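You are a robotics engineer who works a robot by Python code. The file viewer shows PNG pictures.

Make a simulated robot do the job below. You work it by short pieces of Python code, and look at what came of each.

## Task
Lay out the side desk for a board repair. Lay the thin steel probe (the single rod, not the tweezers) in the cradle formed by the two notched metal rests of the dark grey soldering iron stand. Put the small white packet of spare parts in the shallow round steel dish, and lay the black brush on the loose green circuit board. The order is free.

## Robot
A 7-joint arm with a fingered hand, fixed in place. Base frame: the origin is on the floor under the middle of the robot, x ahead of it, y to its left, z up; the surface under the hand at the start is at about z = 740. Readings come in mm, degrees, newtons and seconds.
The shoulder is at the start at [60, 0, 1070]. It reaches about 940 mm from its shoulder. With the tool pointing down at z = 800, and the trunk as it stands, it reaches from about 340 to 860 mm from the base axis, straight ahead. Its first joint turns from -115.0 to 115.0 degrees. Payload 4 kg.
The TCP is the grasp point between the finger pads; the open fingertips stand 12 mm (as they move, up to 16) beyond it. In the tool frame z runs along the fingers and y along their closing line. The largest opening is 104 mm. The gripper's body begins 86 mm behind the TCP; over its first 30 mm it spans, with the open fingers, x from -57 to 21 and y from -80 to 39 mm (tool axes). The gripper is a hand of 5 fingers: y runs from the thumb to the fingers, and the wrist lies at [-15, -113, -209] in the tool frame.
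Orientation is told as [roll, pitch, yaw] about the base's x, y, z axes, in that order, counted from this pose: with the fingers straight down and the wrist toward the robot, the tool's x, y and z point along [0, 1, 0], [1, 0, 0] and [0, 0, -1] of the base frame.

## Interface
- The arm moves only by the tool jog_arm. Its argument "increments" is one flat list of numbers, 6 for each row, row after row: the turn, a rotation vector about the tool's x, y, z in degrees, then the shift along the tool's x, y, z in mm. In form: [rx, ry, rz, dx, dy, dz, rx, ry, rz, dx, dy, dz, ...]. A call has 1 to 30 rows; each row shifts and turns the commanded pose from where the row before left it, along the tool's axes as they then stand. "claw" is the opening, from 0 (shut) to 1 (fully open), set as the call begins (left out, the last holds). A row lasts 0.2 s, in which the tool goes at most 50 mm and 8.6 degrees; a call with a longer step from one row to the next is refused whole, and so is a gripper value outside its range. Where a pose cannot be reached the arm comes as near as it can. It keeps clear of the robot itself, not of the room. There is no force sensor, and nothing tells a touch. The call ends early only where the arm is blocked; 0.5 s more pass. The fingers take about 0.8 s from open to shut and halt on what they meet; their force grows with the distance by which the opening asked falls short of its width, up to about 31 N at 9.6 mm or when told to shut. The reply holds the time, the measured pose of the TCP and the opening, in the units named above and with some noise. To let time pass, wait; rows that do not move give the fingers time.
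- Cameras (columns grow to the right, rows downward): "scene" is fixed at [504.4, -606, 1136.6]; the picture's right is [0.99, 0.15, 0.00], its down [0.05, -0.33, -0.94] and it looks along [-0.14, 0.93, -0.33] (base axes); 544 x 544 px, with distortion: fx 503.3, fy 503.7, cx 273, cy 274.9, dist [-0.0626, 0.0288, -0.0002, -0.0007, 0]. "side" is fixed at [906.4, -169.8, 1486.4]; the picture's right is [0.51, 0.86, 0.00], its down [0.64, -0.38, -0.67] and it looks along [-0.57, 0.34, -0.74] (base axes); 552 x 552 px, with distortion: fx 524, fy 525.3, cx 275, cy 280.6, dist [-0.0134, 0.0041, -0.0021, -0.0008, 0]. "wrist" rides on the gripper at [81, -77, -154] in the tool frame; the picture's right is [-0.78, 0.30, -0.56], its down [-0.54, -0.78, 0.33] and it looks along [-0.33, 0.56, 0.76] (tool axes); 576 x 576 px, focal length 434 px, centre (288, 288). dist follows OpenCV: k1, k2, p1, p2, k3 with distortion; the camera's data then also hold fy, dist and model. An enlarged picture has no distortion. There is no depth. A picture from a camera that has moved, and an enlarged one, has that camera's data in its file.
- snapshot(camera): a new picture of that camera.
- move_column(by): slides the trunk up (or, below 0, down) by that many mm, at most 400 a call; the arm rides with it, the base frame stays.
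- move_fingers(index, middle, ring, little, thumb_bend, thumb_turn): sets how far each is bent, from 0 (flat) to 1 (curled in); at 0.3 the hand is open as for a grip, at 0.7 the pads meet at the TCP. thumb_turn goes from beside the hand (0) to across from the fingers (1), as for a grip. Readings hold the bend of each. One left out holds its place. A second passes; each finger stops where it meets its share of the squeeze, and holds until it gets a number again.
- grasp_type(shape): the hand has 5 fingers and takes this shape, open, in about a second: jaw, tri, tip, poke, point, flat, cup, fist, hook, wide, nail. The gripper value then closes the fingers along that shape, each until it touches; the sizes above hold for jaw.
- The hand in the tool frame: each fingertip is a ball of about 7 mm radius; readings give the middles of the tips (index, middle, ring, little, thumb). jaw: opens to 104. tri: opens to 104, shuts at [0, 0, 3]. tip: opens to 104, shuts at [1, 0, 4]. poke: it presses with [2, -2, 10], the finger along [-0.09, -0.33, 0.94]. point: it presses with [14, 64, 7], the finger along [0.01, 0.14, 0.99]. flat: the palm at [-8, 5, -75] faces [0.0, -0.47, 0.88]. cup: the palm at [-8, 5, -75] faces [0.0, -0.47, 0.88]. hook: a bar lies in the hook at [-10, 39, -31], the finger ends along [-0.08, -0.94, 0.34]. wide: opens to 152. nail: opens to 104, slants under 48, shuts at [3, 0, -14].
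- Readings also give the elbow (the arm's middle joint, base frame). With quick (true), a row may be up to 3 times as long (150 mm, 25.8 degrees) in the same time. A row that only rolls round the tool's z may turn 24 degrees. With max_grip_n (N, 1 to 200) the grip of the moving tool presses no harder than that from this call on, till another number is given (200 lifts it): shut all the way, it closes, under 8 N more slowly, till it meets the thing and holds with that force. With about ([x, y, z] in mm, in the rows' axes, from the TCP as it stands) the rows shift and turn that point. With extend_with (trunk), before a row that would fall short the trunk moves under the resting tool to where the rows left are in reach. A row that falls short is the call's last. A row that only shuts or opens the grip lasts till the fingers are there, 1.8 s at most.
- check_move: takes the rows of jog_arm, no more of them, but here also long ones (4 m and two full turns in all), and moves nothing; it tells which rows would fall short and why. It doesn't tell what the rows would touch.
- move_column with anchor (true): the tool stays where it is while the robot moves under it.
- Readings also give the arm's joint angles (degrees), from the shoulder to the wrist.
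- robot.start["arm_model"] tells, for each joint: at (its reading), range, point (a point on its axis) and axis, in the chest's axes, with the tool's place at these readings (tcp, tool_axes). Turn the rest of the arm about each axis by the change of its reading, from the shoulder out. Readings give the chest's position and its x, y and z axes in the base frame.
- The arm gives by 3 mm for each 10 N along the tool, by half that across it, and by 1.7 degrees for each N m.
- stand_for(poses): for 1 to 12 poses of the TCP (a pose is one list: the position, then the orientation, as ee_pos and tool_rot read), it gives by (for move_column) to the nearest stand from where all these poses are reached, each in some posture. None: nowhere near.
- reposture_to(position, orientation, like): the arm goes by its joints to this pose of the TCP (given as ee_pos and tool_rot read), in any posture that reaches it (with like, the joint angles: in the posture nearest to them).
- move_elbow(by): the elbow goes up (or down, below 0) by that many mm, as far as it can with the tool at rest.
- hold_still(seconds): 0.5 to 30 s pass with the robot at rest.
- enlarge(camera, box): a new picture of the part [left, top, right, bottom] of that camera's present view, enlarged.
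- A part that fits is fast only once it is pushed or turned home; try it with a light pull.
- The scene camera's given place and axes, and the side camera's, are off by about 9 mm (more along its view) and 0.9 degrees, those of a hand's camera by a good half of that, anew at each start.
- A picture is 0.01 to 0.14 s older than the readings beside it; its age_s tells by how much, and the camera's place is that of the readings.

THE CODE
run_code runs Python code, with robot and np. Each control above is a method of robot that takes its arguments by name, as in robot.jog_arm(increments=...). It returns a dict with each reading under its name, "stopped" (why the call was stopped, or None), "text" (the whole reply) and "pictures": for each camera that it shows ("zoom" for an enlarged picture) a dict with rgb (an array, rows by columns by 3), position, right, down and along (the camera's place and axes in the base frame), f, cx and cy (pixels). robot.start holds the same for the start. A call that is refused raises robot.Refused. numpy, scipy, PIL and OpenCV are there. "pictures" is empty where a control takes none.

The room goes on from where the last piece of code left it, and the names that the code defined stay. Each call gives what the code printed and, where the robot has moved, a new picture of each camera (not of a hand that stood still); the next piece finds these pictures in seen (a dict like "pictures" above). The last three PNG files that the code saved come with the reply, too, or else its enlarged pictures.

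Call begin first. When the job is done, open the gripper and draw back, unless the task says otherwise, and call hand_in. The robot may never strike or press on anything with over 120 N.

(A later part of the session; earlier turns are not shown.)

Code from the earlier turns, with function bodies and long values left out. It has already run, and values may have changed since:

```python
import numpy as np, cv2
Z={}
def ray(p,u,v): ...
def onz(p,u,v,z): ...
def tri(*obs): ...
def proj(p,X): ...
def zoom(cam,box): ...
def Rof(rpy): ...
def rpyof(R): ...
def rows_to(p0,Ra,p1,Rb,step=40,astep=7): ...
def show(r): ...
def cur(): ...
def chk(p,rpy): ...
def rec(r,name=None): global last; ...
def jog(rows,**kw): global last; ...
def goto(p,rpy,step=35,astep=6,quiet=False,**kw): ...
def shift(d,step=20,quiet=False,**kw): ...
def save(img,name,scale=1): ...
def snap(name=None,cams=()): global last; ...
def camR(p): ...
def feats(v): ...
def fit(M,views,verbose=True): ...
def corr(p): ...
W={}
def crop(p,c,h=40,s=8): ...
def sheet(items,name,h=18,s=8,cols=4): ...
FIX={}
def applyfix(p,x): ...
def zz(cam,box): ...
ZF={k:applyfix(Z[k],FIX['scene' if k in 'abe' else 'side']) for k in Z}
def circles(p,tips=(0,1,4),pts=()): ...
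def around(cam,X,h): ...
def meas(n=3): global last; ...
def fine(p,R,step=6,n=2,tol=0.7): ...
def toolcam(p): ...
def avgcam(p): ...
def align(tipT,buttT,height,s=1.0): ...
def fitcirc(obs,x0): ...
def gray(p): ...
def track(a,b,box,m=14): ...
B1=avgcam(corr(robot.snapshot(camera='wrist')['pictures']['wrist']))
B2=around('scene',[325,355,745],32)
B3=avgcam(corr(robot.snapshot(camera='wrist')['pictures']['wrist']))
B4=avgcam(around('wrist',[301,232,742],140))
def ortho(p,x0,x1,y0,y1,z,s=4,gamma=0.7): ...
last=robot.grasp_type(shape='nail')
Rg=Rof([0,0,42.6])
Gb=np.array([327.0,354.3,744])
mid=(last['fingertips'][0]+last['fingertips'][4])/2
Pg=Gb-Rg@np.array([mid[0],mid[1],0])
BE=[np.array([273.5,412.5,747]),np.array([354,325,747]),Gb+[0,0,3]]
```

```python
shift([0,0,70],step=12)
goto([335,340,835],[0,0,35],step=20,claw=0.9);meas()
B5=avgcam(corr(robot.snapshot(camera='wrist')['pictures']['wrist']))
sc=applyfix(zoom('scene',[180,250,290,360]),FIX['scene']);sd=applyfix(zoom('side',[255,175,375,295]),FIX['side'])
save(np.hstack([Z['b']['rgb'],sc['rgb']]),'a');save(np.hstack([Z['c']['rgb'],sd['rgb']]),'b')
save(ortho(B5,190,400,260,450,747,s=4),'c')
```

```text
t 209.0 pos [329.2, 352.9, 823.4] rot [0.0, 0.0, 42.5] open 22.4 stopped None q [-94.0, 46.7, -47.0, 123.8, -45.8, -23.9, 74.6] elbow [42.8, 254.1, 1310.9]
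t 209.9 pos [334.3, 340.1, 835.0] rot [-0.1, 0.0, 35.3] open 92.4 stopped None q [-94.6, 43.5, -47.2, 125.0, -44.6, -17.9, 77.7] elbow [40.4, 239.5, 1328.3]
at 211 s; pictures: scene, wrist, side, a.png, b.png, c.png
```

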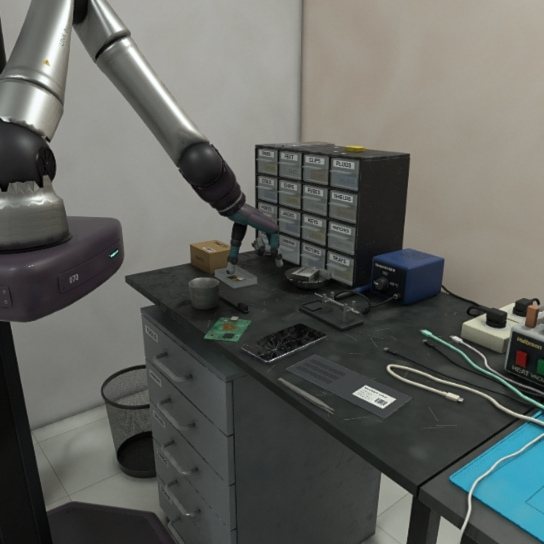

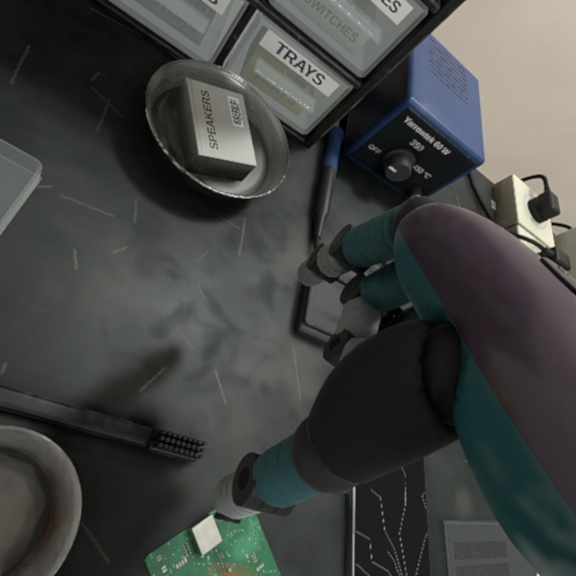

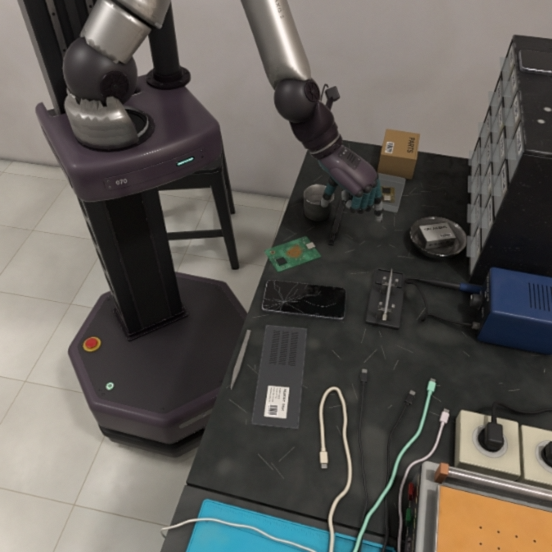

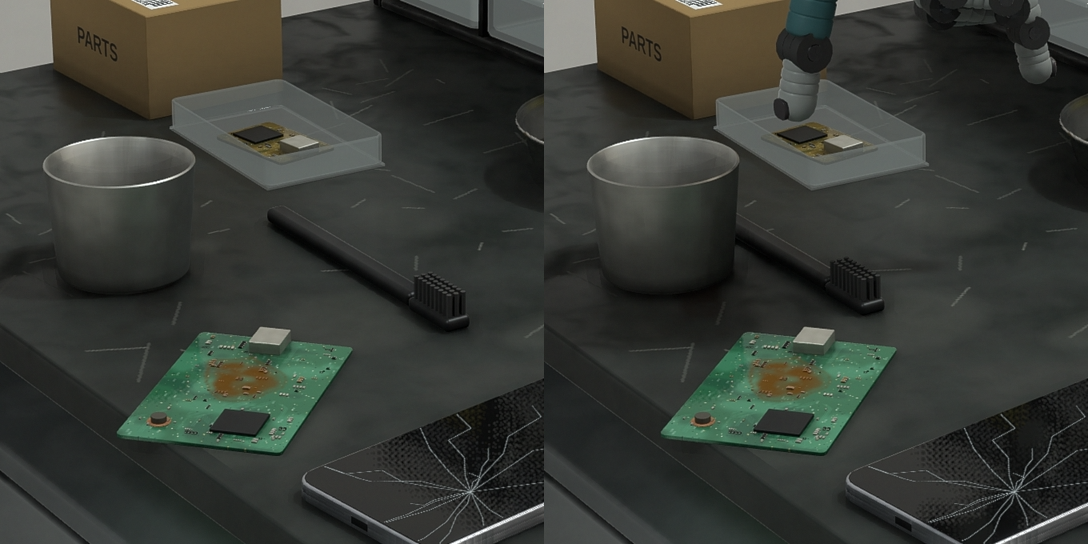

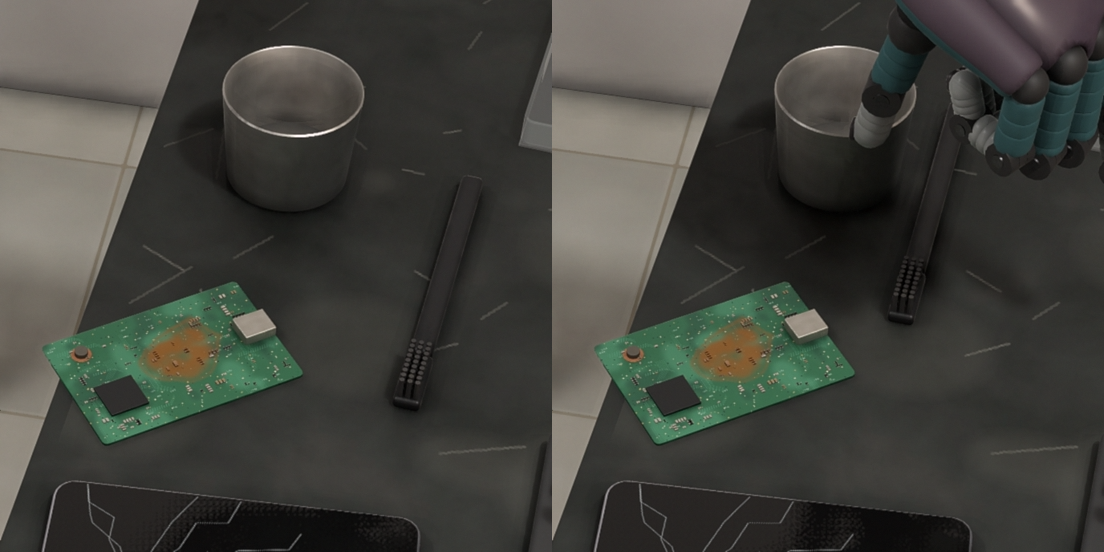

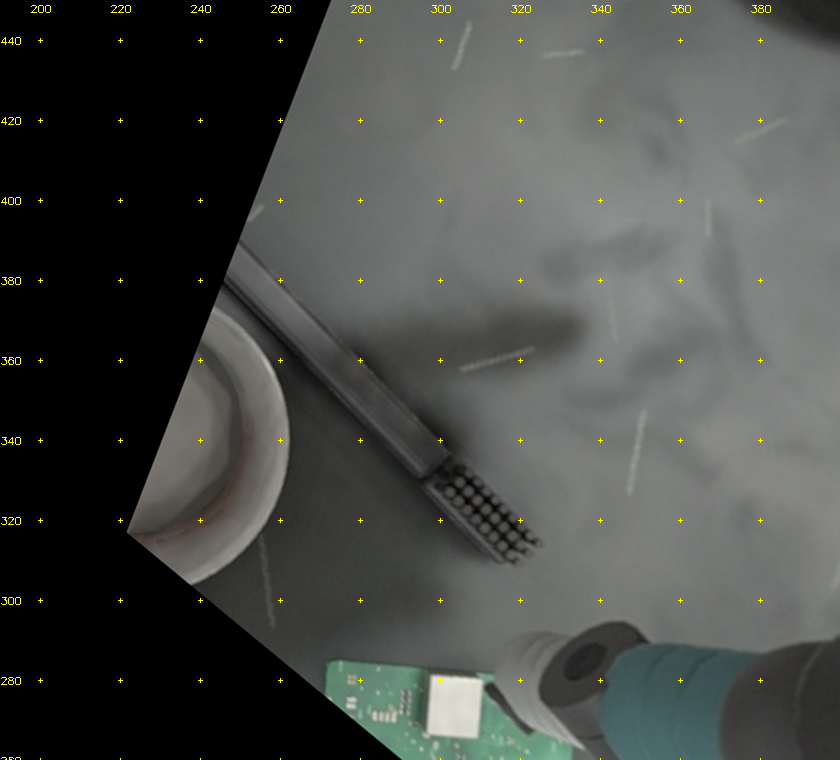

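```python
last=robot.grasp_type(shape='tri')
goto([320,315,815],[0,0,44.7],step=15,claw=0.5);meas()
H={}
for c,h in (('wrist',70),('scene',18),('side',20)):
    p=around(c,[308,324,750],h);H[c]=avgcam(p) if c=='wrist' else p
    save(255*(p['rgb']/255.)**0.6,'z_'+c)
```

```text
t 213.6 pos [320.4, 314.3, 812.8] rot [0.2, -0.1, 44.7] open 53.3 stopped None q [-94.7, 49.6, -50.8, 130.1, -42.3, -33.8, 68.8] elbow [36.9, 268.0, 1301.1]
at 215 s; pictures: scene, wrist, side, z_wrist.png, z_scene.png, z_side.png
```

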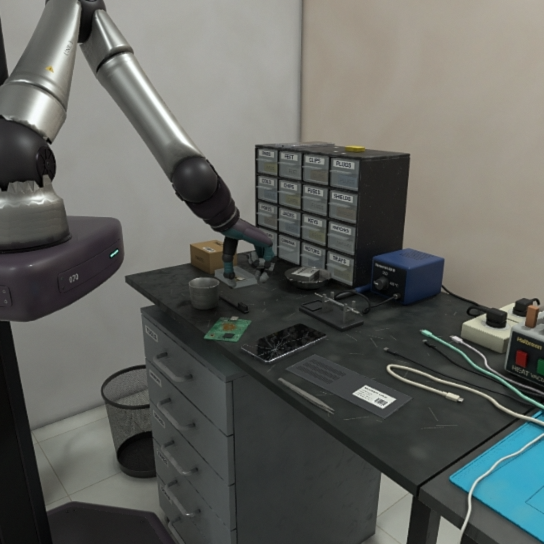

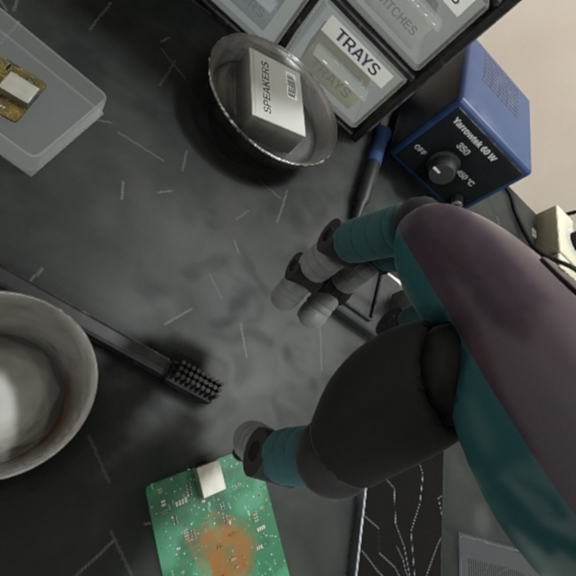

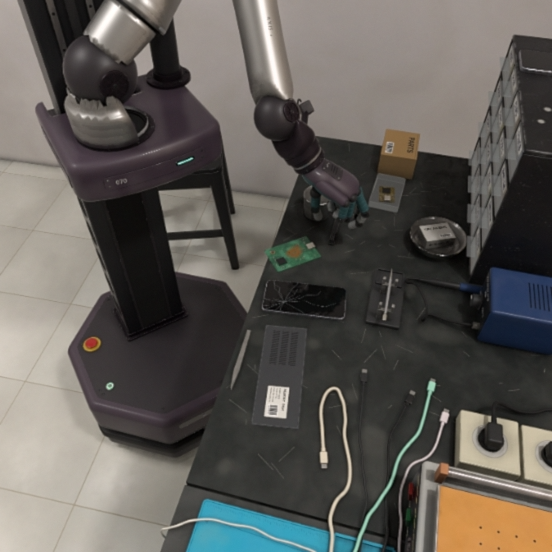

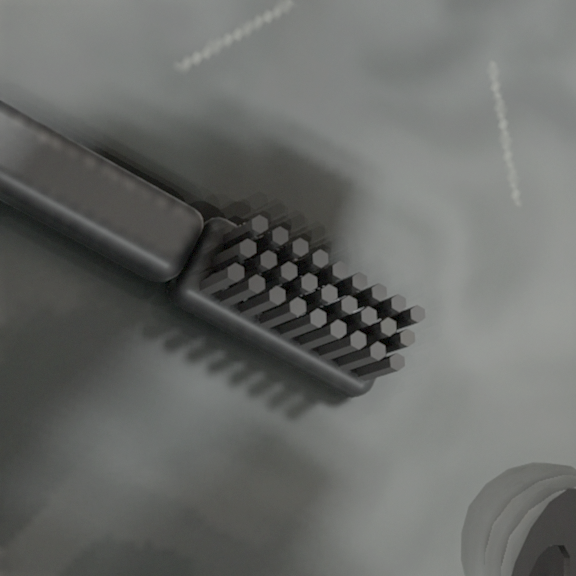

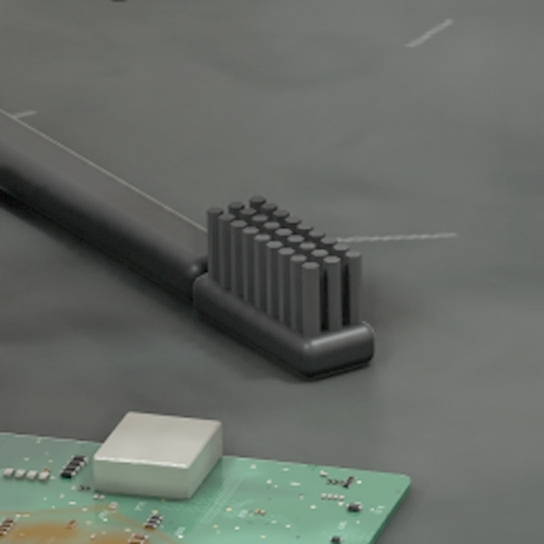

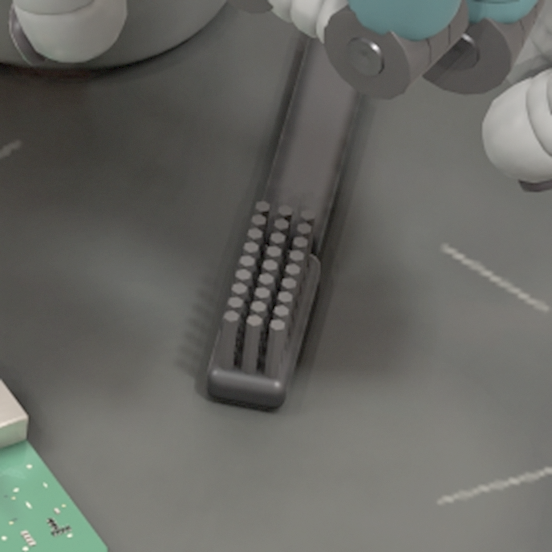

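```python
T={}
for n,o in dict(a=[(235,272),(214,211),(262,207)],b=[(259,224),(257,199),(307,215)],c=[(397,362),(311,265),(231,316)],d=[(417,313),(353,254),(277,325)]).items():
    X,e=tri(*[(H[c],*uv) for c,uv in zip(('wrist','scene','side'),o)]);T[n]=X;print(n,X,e)
print('scratch',tri((H['wrist'],519,204),(H['side'],438,502)),tri((H['wrist'],293,3),(H['scene'],452,20)))
Hc=np.mean(list(T.values()),0);ax=(T['a']+T['b']-T['c']-T['d'])/2;print(Hc,np.degrees(np.arctan2(ax[1],ax[0])),np.linalg.norm(ax))
Rg=Rof([0,0,44.7]);Pg=np.array([Hc[0],Hc[1],754.5])+Rg[:,1]*0.5
jog([[0]*6]*2,claw=0.27)
fine(Pg+[0,0,22],Rg,step=10,n=1)
fine(Pg+[0,0,3],Rg,step=5,n=2);print(last['fingertips'])
for c,h in (('wrist',100),('scene',24),('side',30)):
    p=around(c,[308,324,752],h);Z['h'+c]=p
    save(255*(circles(p,pts=list(T.values()))/255.)**0.7,'z_'+c)
```

```text
a [298.9 328.3 755.6] [0.3 0.4 0.5]
b [303.8 333.  755.7] [0.4 0.5 0.6]
c [315.8 311.1 755.8] [0.3 0.5 0.5]
d [320.6 316.  755.8] [0.3 0.5 0.5]
scratch (array([349.6, 325.5, 740. ]), array([0.4, 0.4])) (array([319.3, 360.6, 768.3]), array([7.8, 7.8]))
[309.8 322.1 755.7] 134.4808601019283 23.94611541976713
at [310.6 322.5 777.9] [ 0.2  0.  44.7] err [0.5 0.1 1.4]
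at [308.9 322.4 758.5] [-0.3  0.3 44.8] err [-1.2 -0.   1. ]
[[  8.9  20.6   5.5]
 [ -9.7  21.2   3.5]
 [-26.1  -6.3 -54.8]
 [-37.1  -7.7 -61.5]
 [  0.1 -22.9   2.8]]
at 225 s; pictures: scene, wrist, side, z_wrist.png, z_scene.png, z_side.png
```

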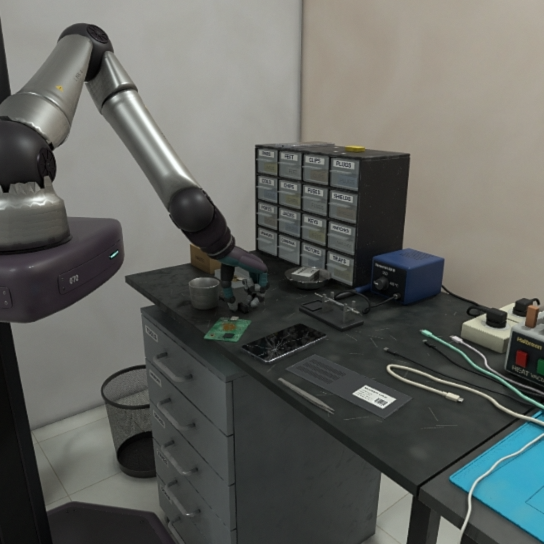

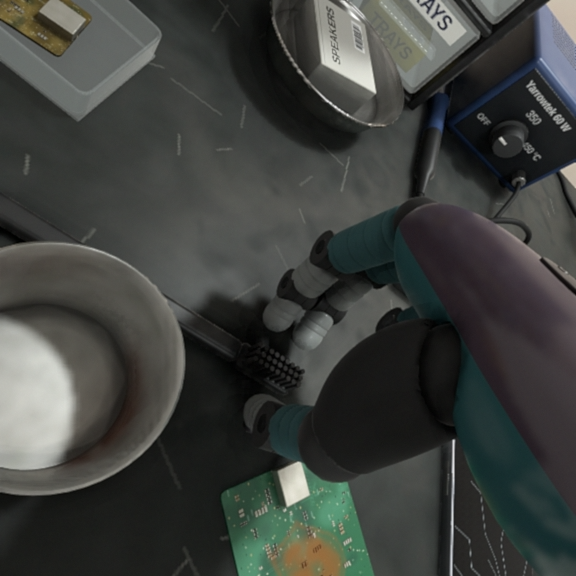

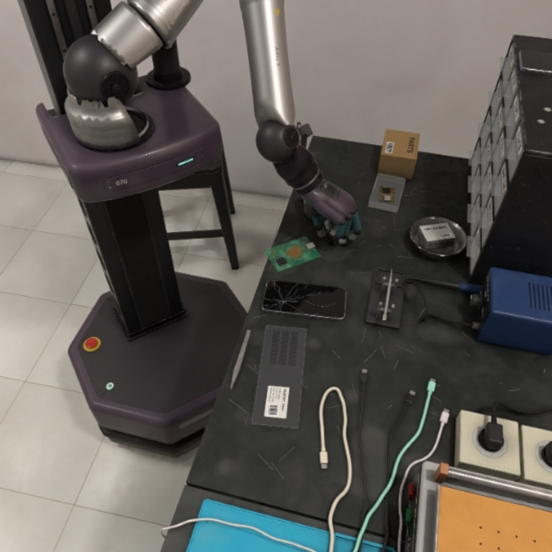

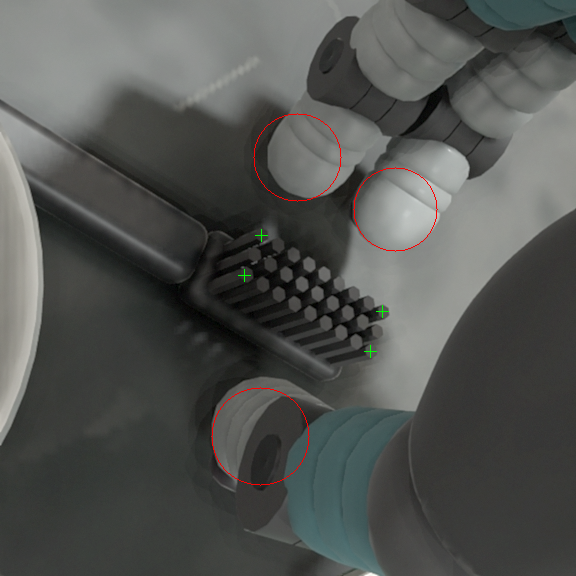

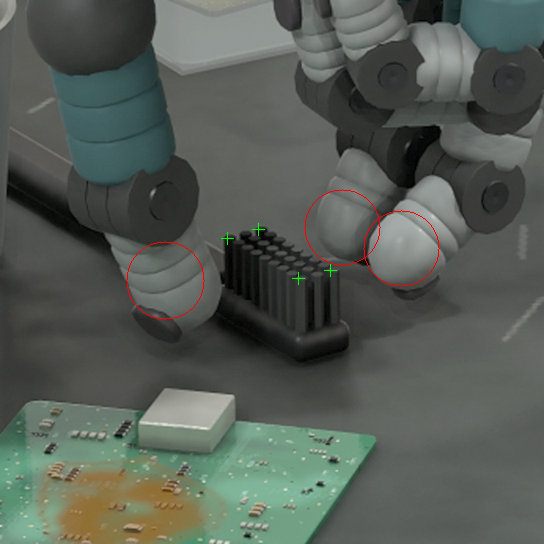

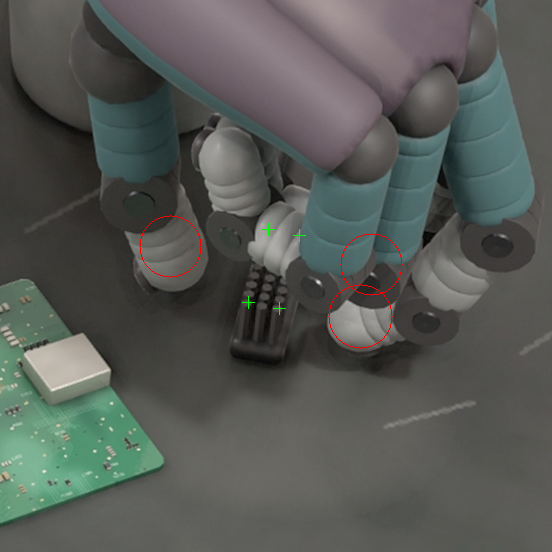

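```python
jog([[0,0,0,-0.3,0.4,2.0],[0,0,0,-0.3,0.4,2.0]]);print(meas(2),last['fingertips'][[0,1,4]].ravel())
jog([[0]*6]*2,claw=0.18,max_grip_n=7)
jog([[0]*6]*6,claw=0.03,max_grip_n=7);print(meas(2),last['opening'],last['fingertips'][[0,1,4]].ravel())
Pgrasp,Rgrasp=cur()
for c,h in (('wrist',100),('scene',24),('side',30)):
    p=around(c,[308,324,752],h);Z['h'+c]=p
    save(255*(circles(p,tips=(),pts=list(T.values()))/255.)**0.7,'z_'+c)
```

```text
(array([311.2, 321.5, 754.1]), array([-0.3,  0.3, 44.8])) [  8.9  20.6   5.5  -9.7  21.2   3.5   0.1 -22.9   2.8]
(array([311.4, 321.5, 754.2]), array([-0.3,  0.3, 44.8])) 7.2 [ 8.2 11.2  3.9 -9.1 12.   4.   0.2 -9.4  2.3]
at 231 s; pictures: scene, wrist, side, z_wrist.png, z_scene.png, z_side.png
```

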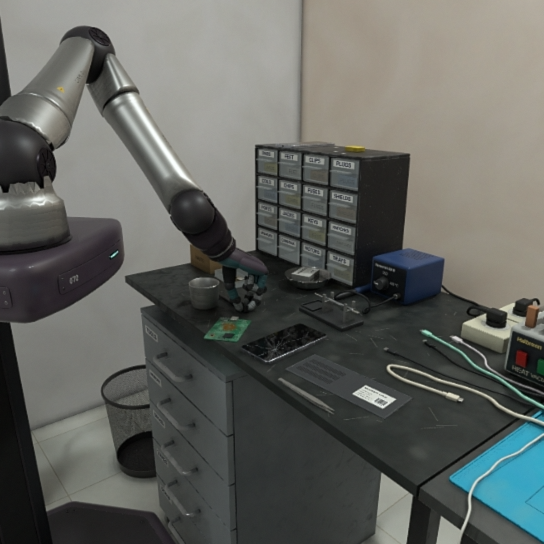

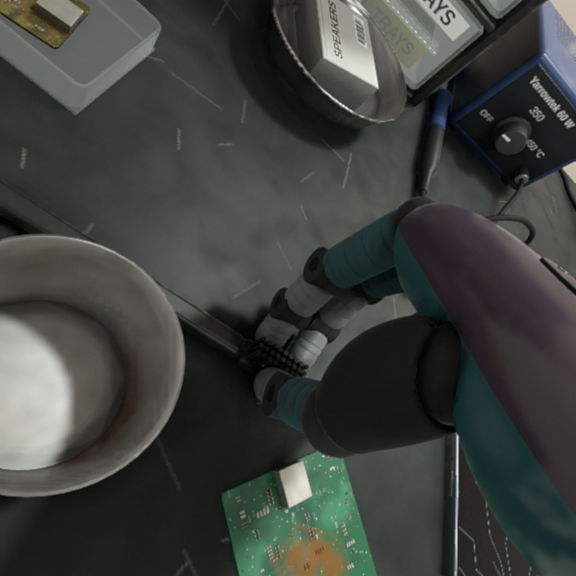

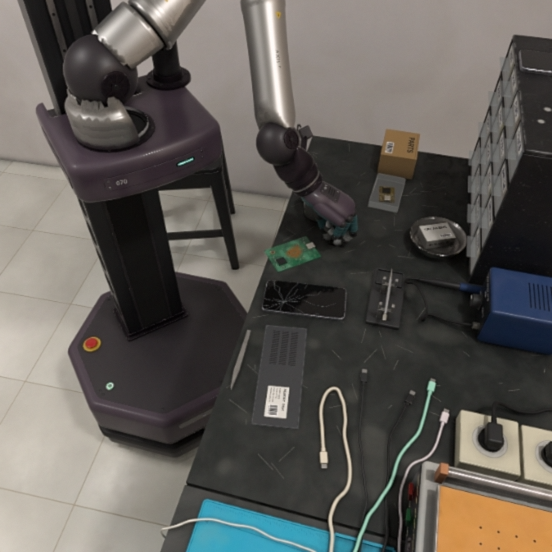

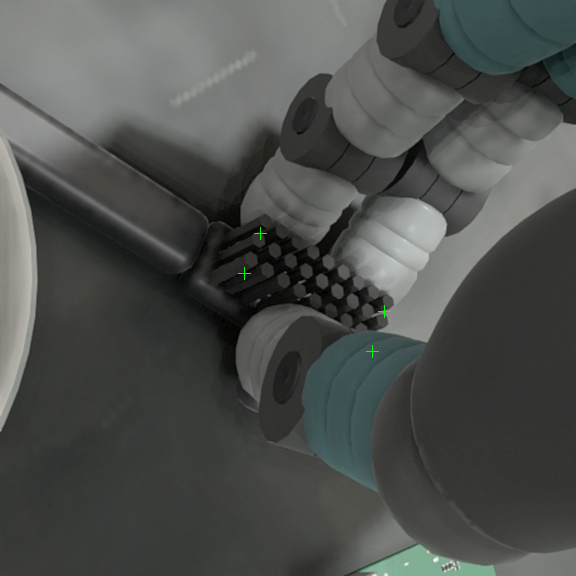

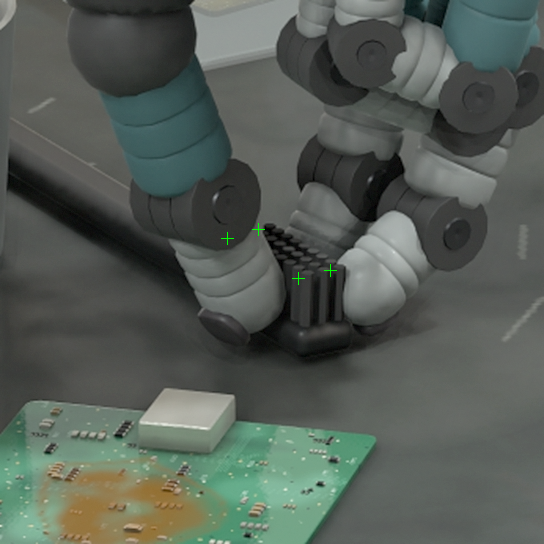

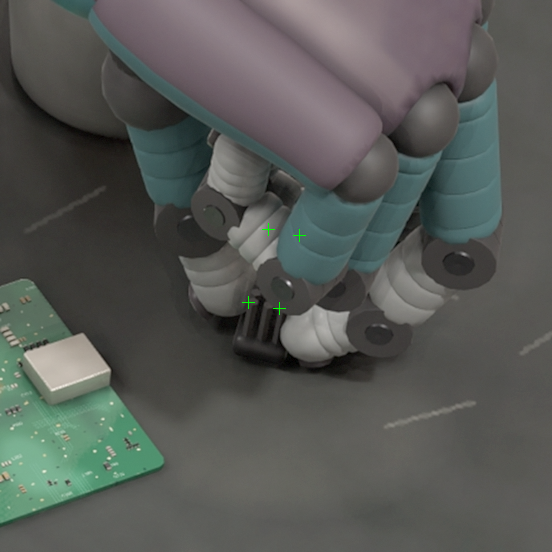

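```python
shift([2,2,8],step=3)
shift([45,5,0],step=8);print(meas(1),last['opening'],last['fingertips'][[0,1,4]].ravel())
p0,Ra=cur()
for c,h in (('wrist',288),('scene',40),('side',45)):
    p=around(c,p0+Ra@np.array([55,0,8]),h);Z['h'+c]=p
    save(255*(p['rgb']/255.)**0.7,'z_'+c)
```

```text
t 231.6 pos [312.1, 322.5, 760.7] rot [-0.3, 0.3, 44.8] open 7.2 stopped None q [-95.6, 60.6, -47.1, 127.4, -32.4, -37.9, 67.7] elbow [29.0, 303.1, 1239.2]
t 233.3 pos [358.0, 327.9, 761.8] rot [-0.3, 0.2, 44.7] open 7.5 stopped None q [-87.8, 61.3, -47.2, 121.3, -39.4, -38.0, 69.5] elbow [71.9, 307.7, 1239.5]
(array([358.1, 327.9, 761.8]), array([-0.4,  0.3, 44.7])) 7.5 [ 8.2 11.2  3.9 -9.  10.1  2.7  0.2 -9.4  2.3]
at 234 s; pictures: scene, wrist, side, z_wrist.png, z_scene.png, z_side.png
```

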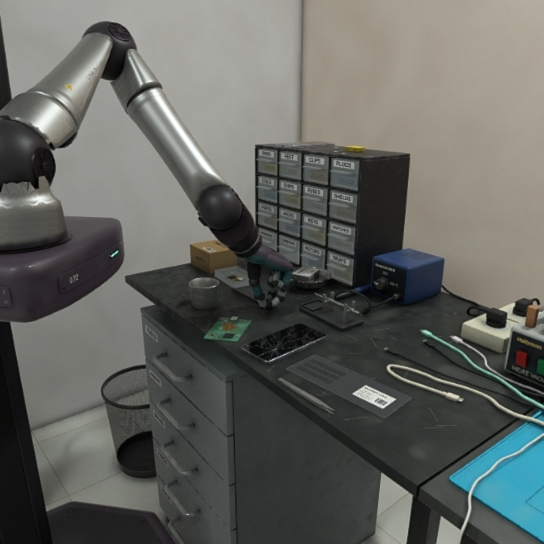

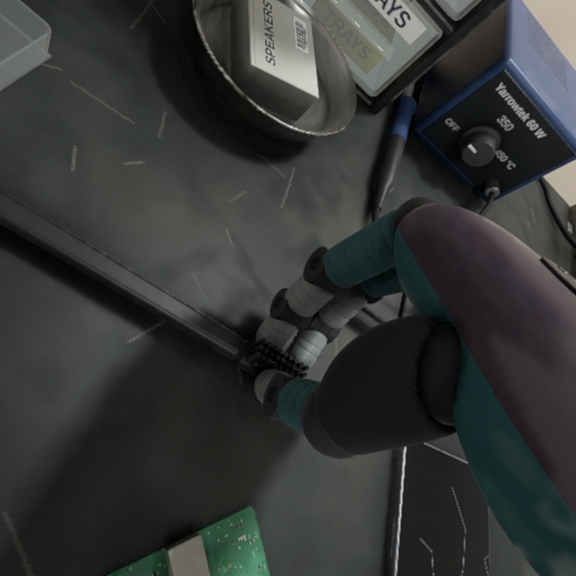

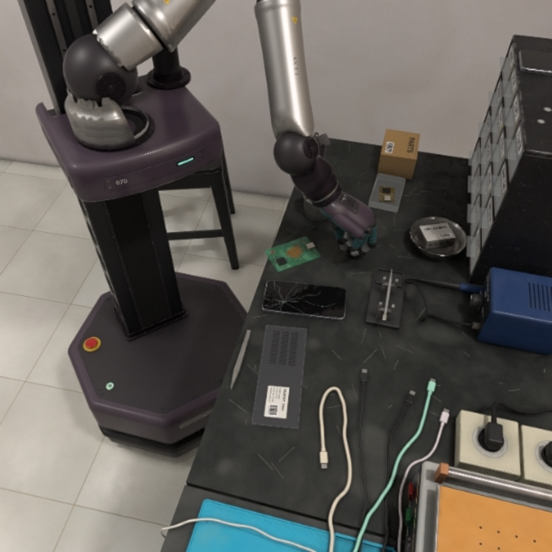

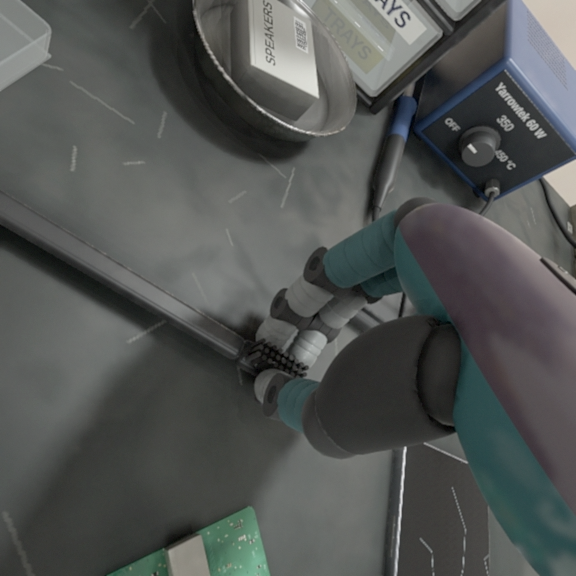

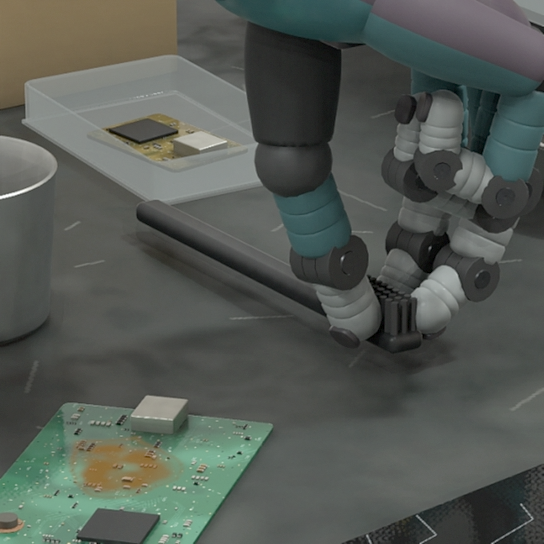

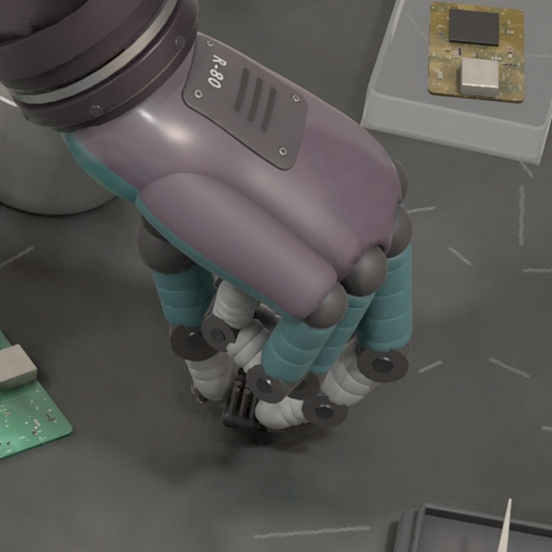

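```python
def planehit(w,uv1,uv2,p,uv):
    o,d1=ray(w,*uv1);_,d2=ray(w,*uv2);n=np.cross(d1,d2);o2,d=ray(p,*uv)
    return o2+d*((o-o2)@n)/(d@n)
w=avgcam(Z['hwrist'])
E=planehit(w,(0,212),(238,346),Z['hscene'],(146,210));print(E,Ra.T@(E-p0))
Hd,e=tri((Z['hscene'],405,343),(Z['hside'],237,422));print(Hd,Ra.T@(Hd-p0),e)
shift([0,0,20],step=5)
goto([385,265,782],[-0.4,0.3,44.7],step=10);print(meas(1),last['opening'])
p0,Ra=cur()
for c,h in (('wrist',288),('scene',45),('side',55)):
    p=around(c,p0+Ra@np.array([55,-10,18]),h);Z['h'+c]=p
    save(255*(p['rgb']/255.)**0.7,'z_'+c)
```

```text
[266.2 419.1 750.5] [129.5  -1.1  10.4]
[368.1 317.3 753.1] [-14.5  -0.3   8.8] [0.3 0.3]
t 235.1 pos [357.7, 327.7, 781.9] rot [-0.3, 0.3, 44.7] open 7.5 stopped None q [-88.1, 56.8, -47.9, 122.4, -42.9, -35.5, 70.3] elbow [71.1, 293.3, 1262.1]
t 237.1 pos [386.7, 265.8, 781.9] rot [-0.4, 0.3, 44.7] open 7.5 stopped None q [-80.7, 59.5, -52.0, 125.9, -45.5, -46.6, 65.6] elbow [108.3, 299.2, 1247.8]
(array([384.9, 264.4, 781.5]), array([-0.3,  0.4, 44.7])) 7.5
at 238 s; pictures: scene, wrist, side, z_wrist.png, z_scene.png, z_side.png
```

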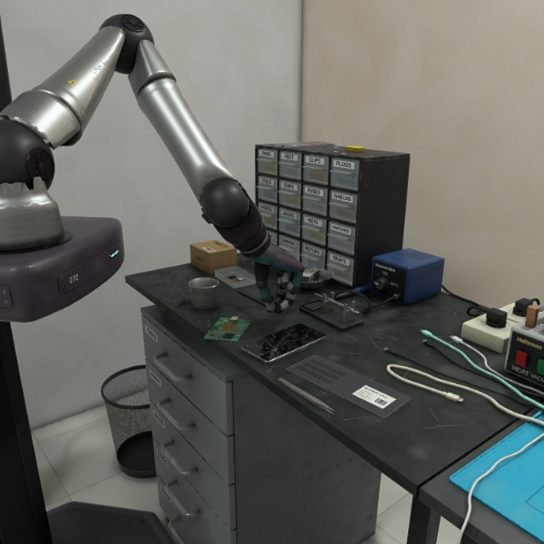

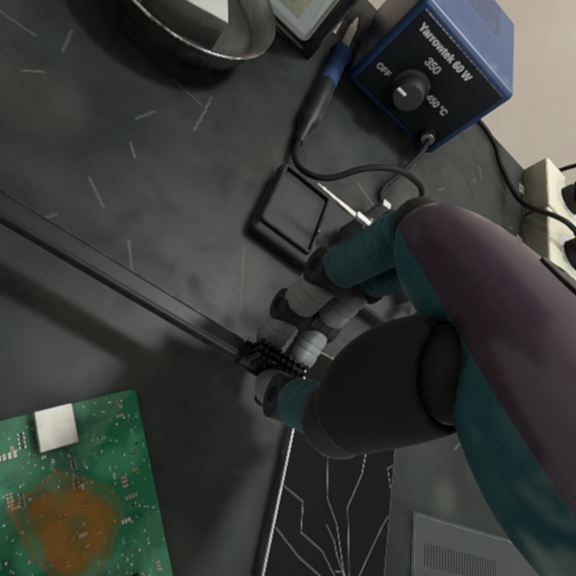

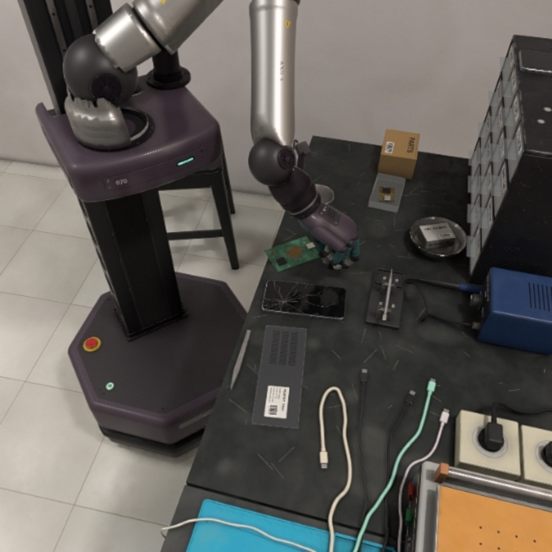

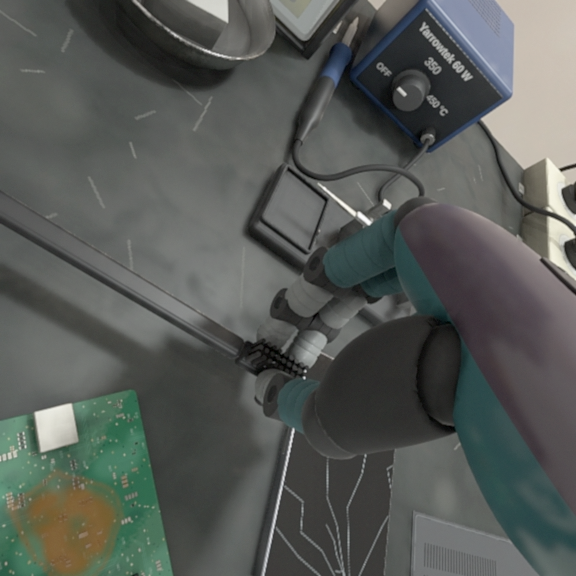

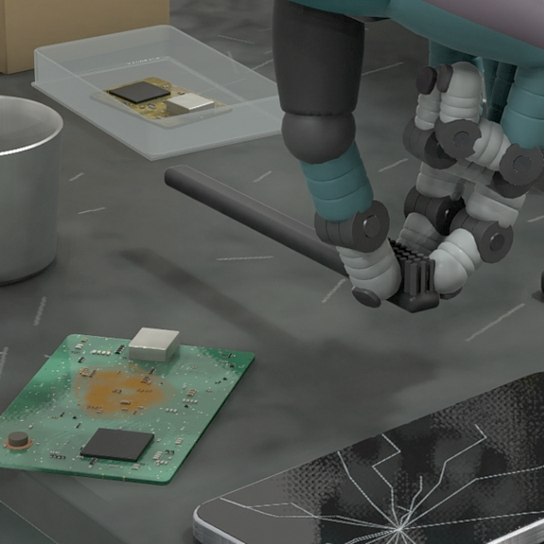

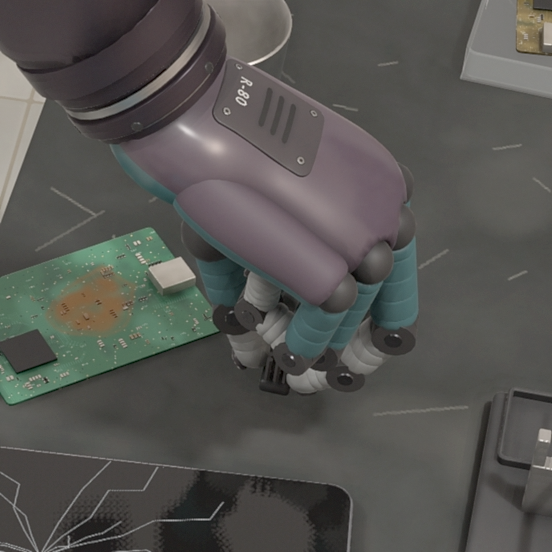

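```python
Rp=Rof([0,0.3,48]);Pp=np.array([345.8,202.2,0.])
goto([372,208,781],Rp,step=10)
fine(Pp+[0,0,768],Rp,step=6,n=2);show(last)
p0,Ra=cur()
for c,h in (('wrist',288),('scene',45),('side',55)):
    p=around(c,[310,230,750],h);Z['h'+c]=p
    save(255*(p['rgb']/255.)**0.7,'z_'+c)
w=avgcam(Z['hwrist']);save(np.hstack([ortho(w,230,390,160,320,742,s=3.5),ortho(w,230,390,160,320,p0[2]-7,s=3.5)]),'z_wrist')
```

```text
t 239.3 pos [372.2, 208.1, 781.1] rot [-0.4, -0.1, 48.1] open 7.5 stopped None q [-75.1, 61.5, -53.9, 132.5, -45.4, -58.5, 55.4] elbow [139.7, 299.2, 1235.7]
at [346.6 200.1 767.1] [ 0.   0.6 47.9] err [ 0.8 -2.1 -0.9]
t 244.4 pos [346.6 200.1 767.1] rot [ 0.   0.6 47.9] open 6.0 stopped None q [-76.6, 63.6, -51.9, 135.9, -40.9, -60.9, 52.9] elbow [128.2, 307.9, 1223.0]
at 244 s; pictures: scene, wrist, side, z_scene.png, z_side.png, z_wrist.png
```

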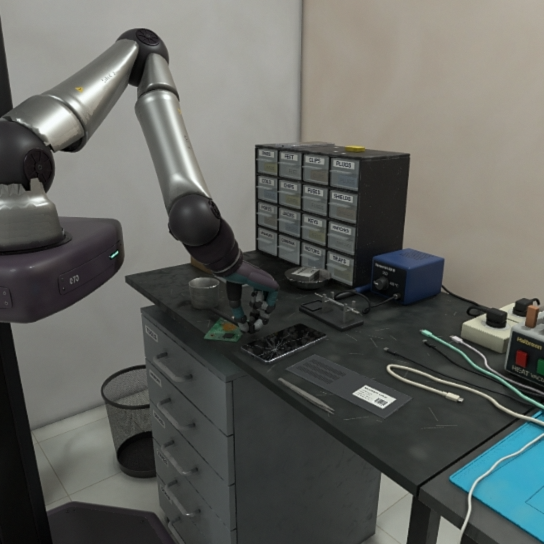

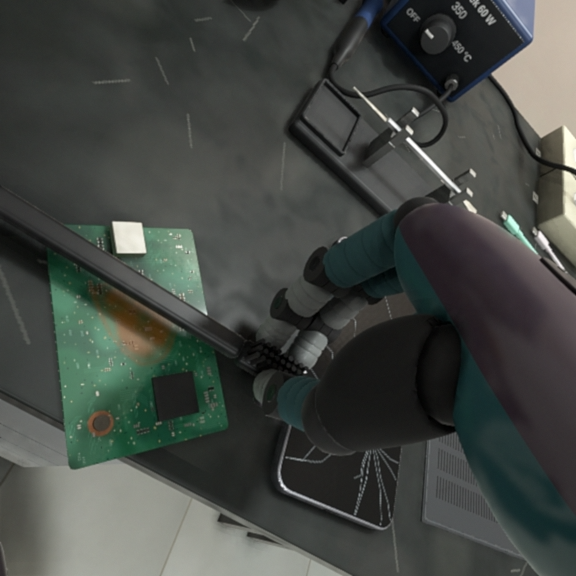

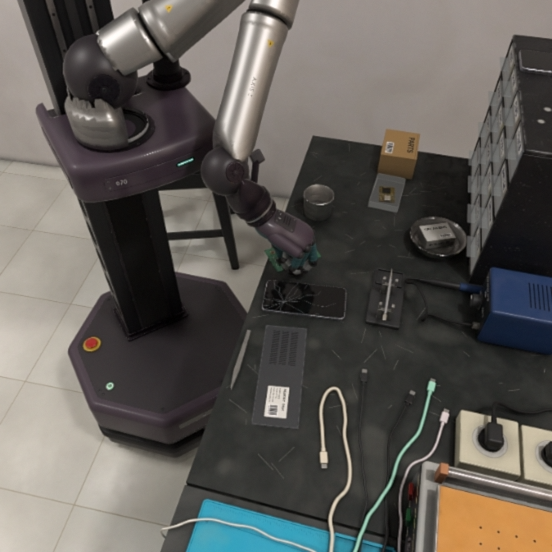

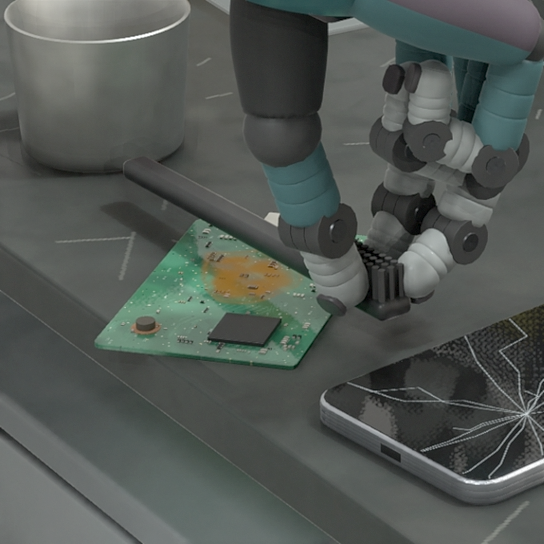

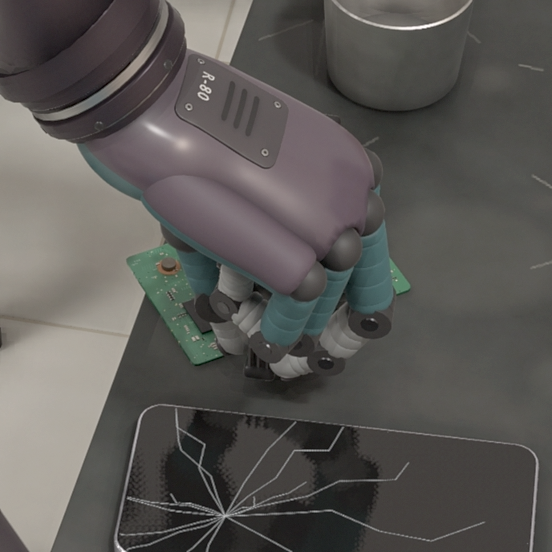

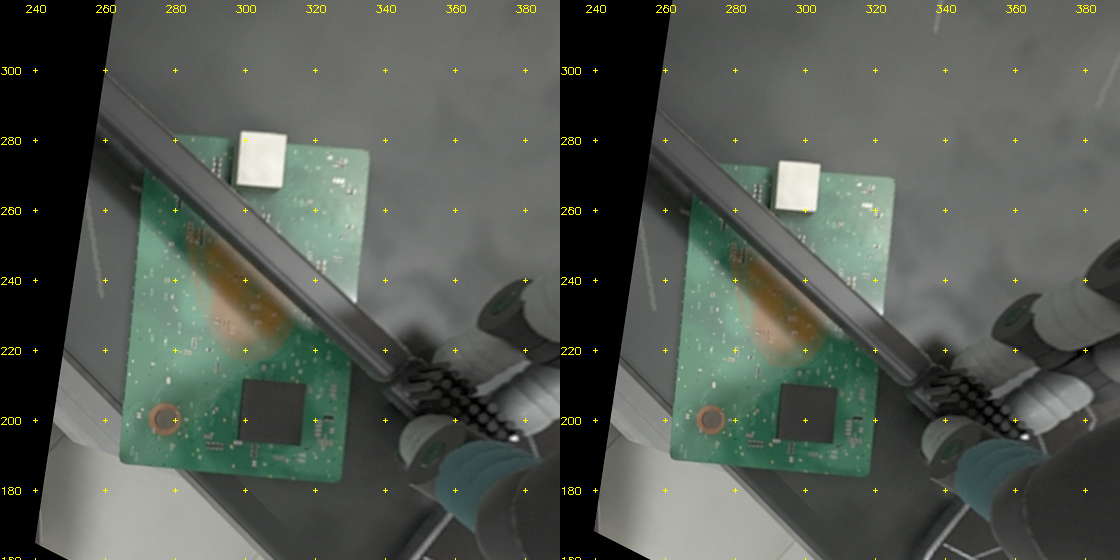

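```python
goto([346.0,201.3,758.5],Rp,step=3);print(meas(2))
ref=zoom('wrist',[0,150,300,450])
Rc=cur()[1]
for i in range(3):
    if cur()[0][2]<755.9: break
    jog([[0,0,0]+list(Rc.T@np.array([0,0,-1.2]))]);m=meas(2)
    p=zoom('wrist',[0,150,300,450]);print(m,track(ref,p,(400,330,560,440)),last['opening'])
save(255*(np.hstack([ref['rgb'],p['rgb']])/255.)**0.7,'a')
for c,h in (('scene',36),('side',45)):
    p=around(c,[305,235,750],h);Z['h'+c]=p
    save(255*(p['rgb']/255.)**0.7,'z_'+c)
```

```text
t 245.4 pos [345.1, 201.9, 758.9] rot [0.0, 0.5, 47.9] open 6.0 stopped None q [-76.2, 65.2, -50.4, 135.5, -38.9, -61.5, 52.1] elbow [137.4, 307.6, 1214.5]
(array([344.8, 202. , 759. ]), array([ 0. ,  0.6, 47.9]))
(array([345.6, 201.9, 758.4]), array([ 0. ,  0.6, 47.9])) (-0.06, -0.13, 0.98) 6.0
(array([345.2, 201.3, 755.5]), array([ 0. ,  0.6, 47.9])) (0.72, -1.81, 0.85) 6.9
at 249 s; pictures: scene, wrist, side, a.png, z_scene.png, z_side.png
```

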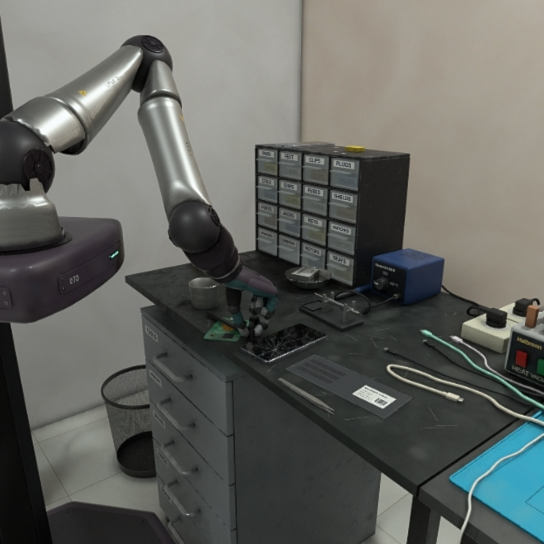

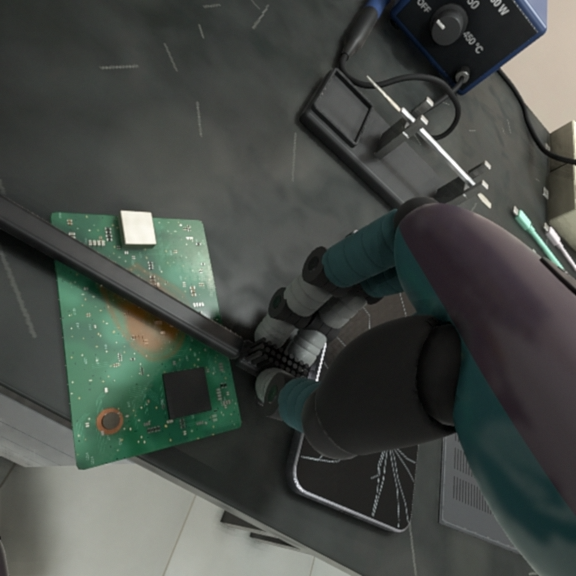

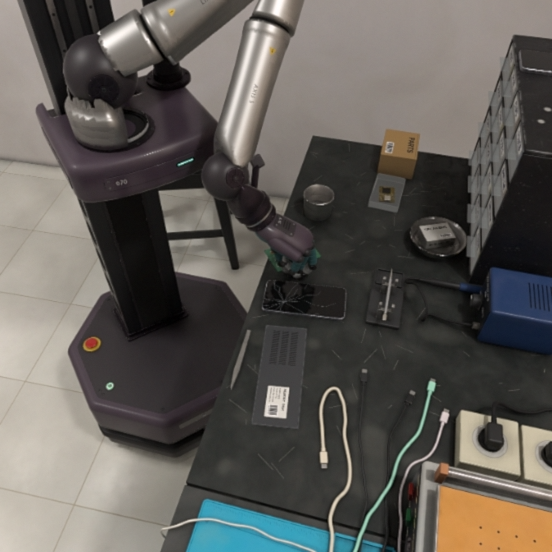

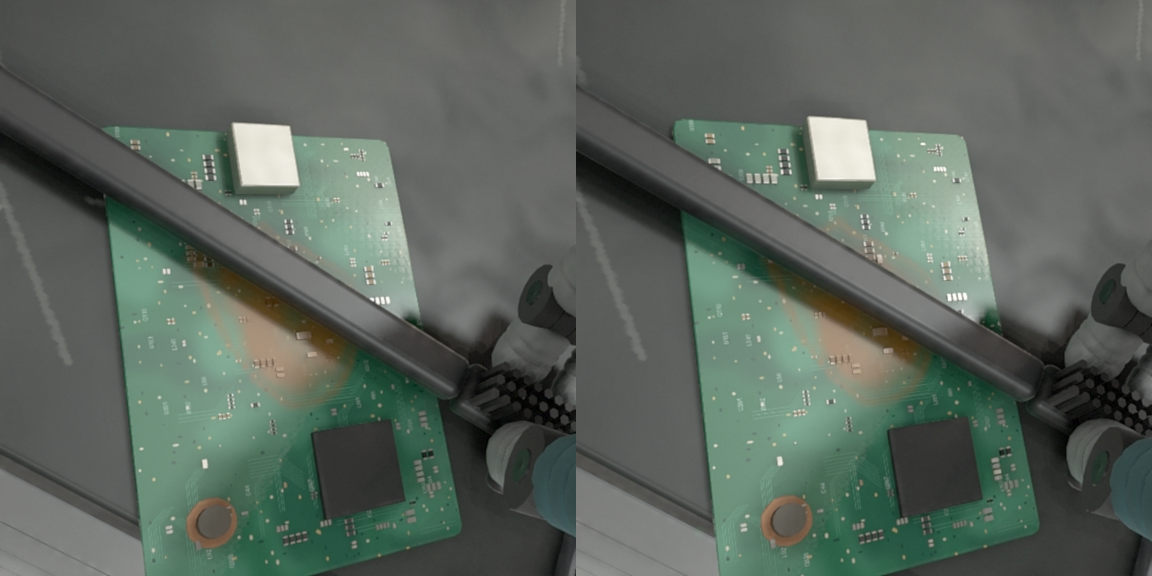

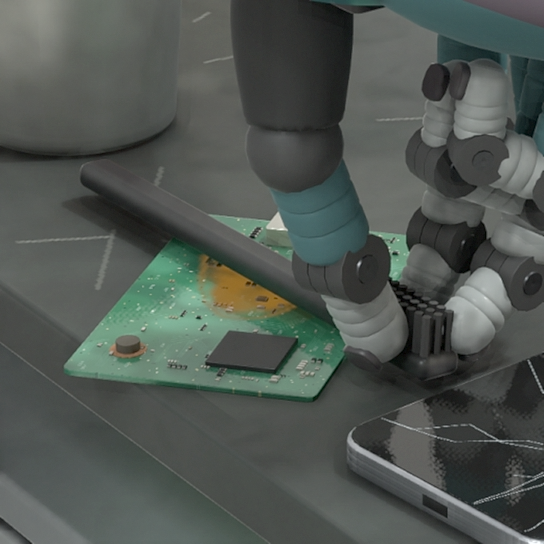

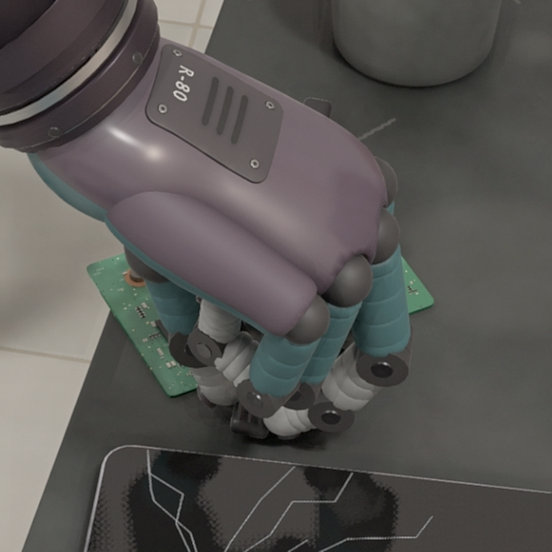

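```python
r=jog([[0]*6]*4,claw=0.12);print(r['opening'])
r=jog([[0]*6]*3,claw=0.19);meas(1);print(last['opening'],last['ee_pos'])
save(255*(zoom('wrist',[0,150,380,530])['rgb']/255.)**0.7,'a')
shift([0,0,25],step=4);shift([0,0,55],step=15)
goto([370,240,850],[0,0,30],step=15,claw=1.0);meas(1)
save(255*(around('scene',[303,237,745],34)['rgb']/255.)**0.7,'b')
w=avgcam(around('wrist',[303,237,745],160));save(ortho(w,220,390,160,320,745,s=4),'c')
```

```text
13.0
19.7 [345.2 201.3 755.5]
t 254.4 pos [346.5, 202.2, 781.3] rot [0.0, 0.6, 47.9] open 19.7 stopped None q [-77.5, 61.0, -53.7, 136.5, -43.5, -59.7, 53.9] elbow [125.1, 298.7, 1239.5]
t 255.7 pos [346.4, 201.5, 835.4] rot [-0.1, 0.5, 48.0] open 19.7 stopped None q [-82.1, 48.8, -62.5, 138.7, -56.6, -53.2, 59.2] elbow [99.0, 261.8, 1300.8]
t 257.1 pos [368.6, 239.1, 852.8] rot [0.0, -0.3, 29.7] open 97.5 stopped None q [-91.6, 44.6, -61.3, 134.0, -52.3, -31.4, 79.4] elbow [52.5, 246.8, 1319.5]
at 258 s; pictures: scene, wrist, side, a.png, b.png, c.png
```

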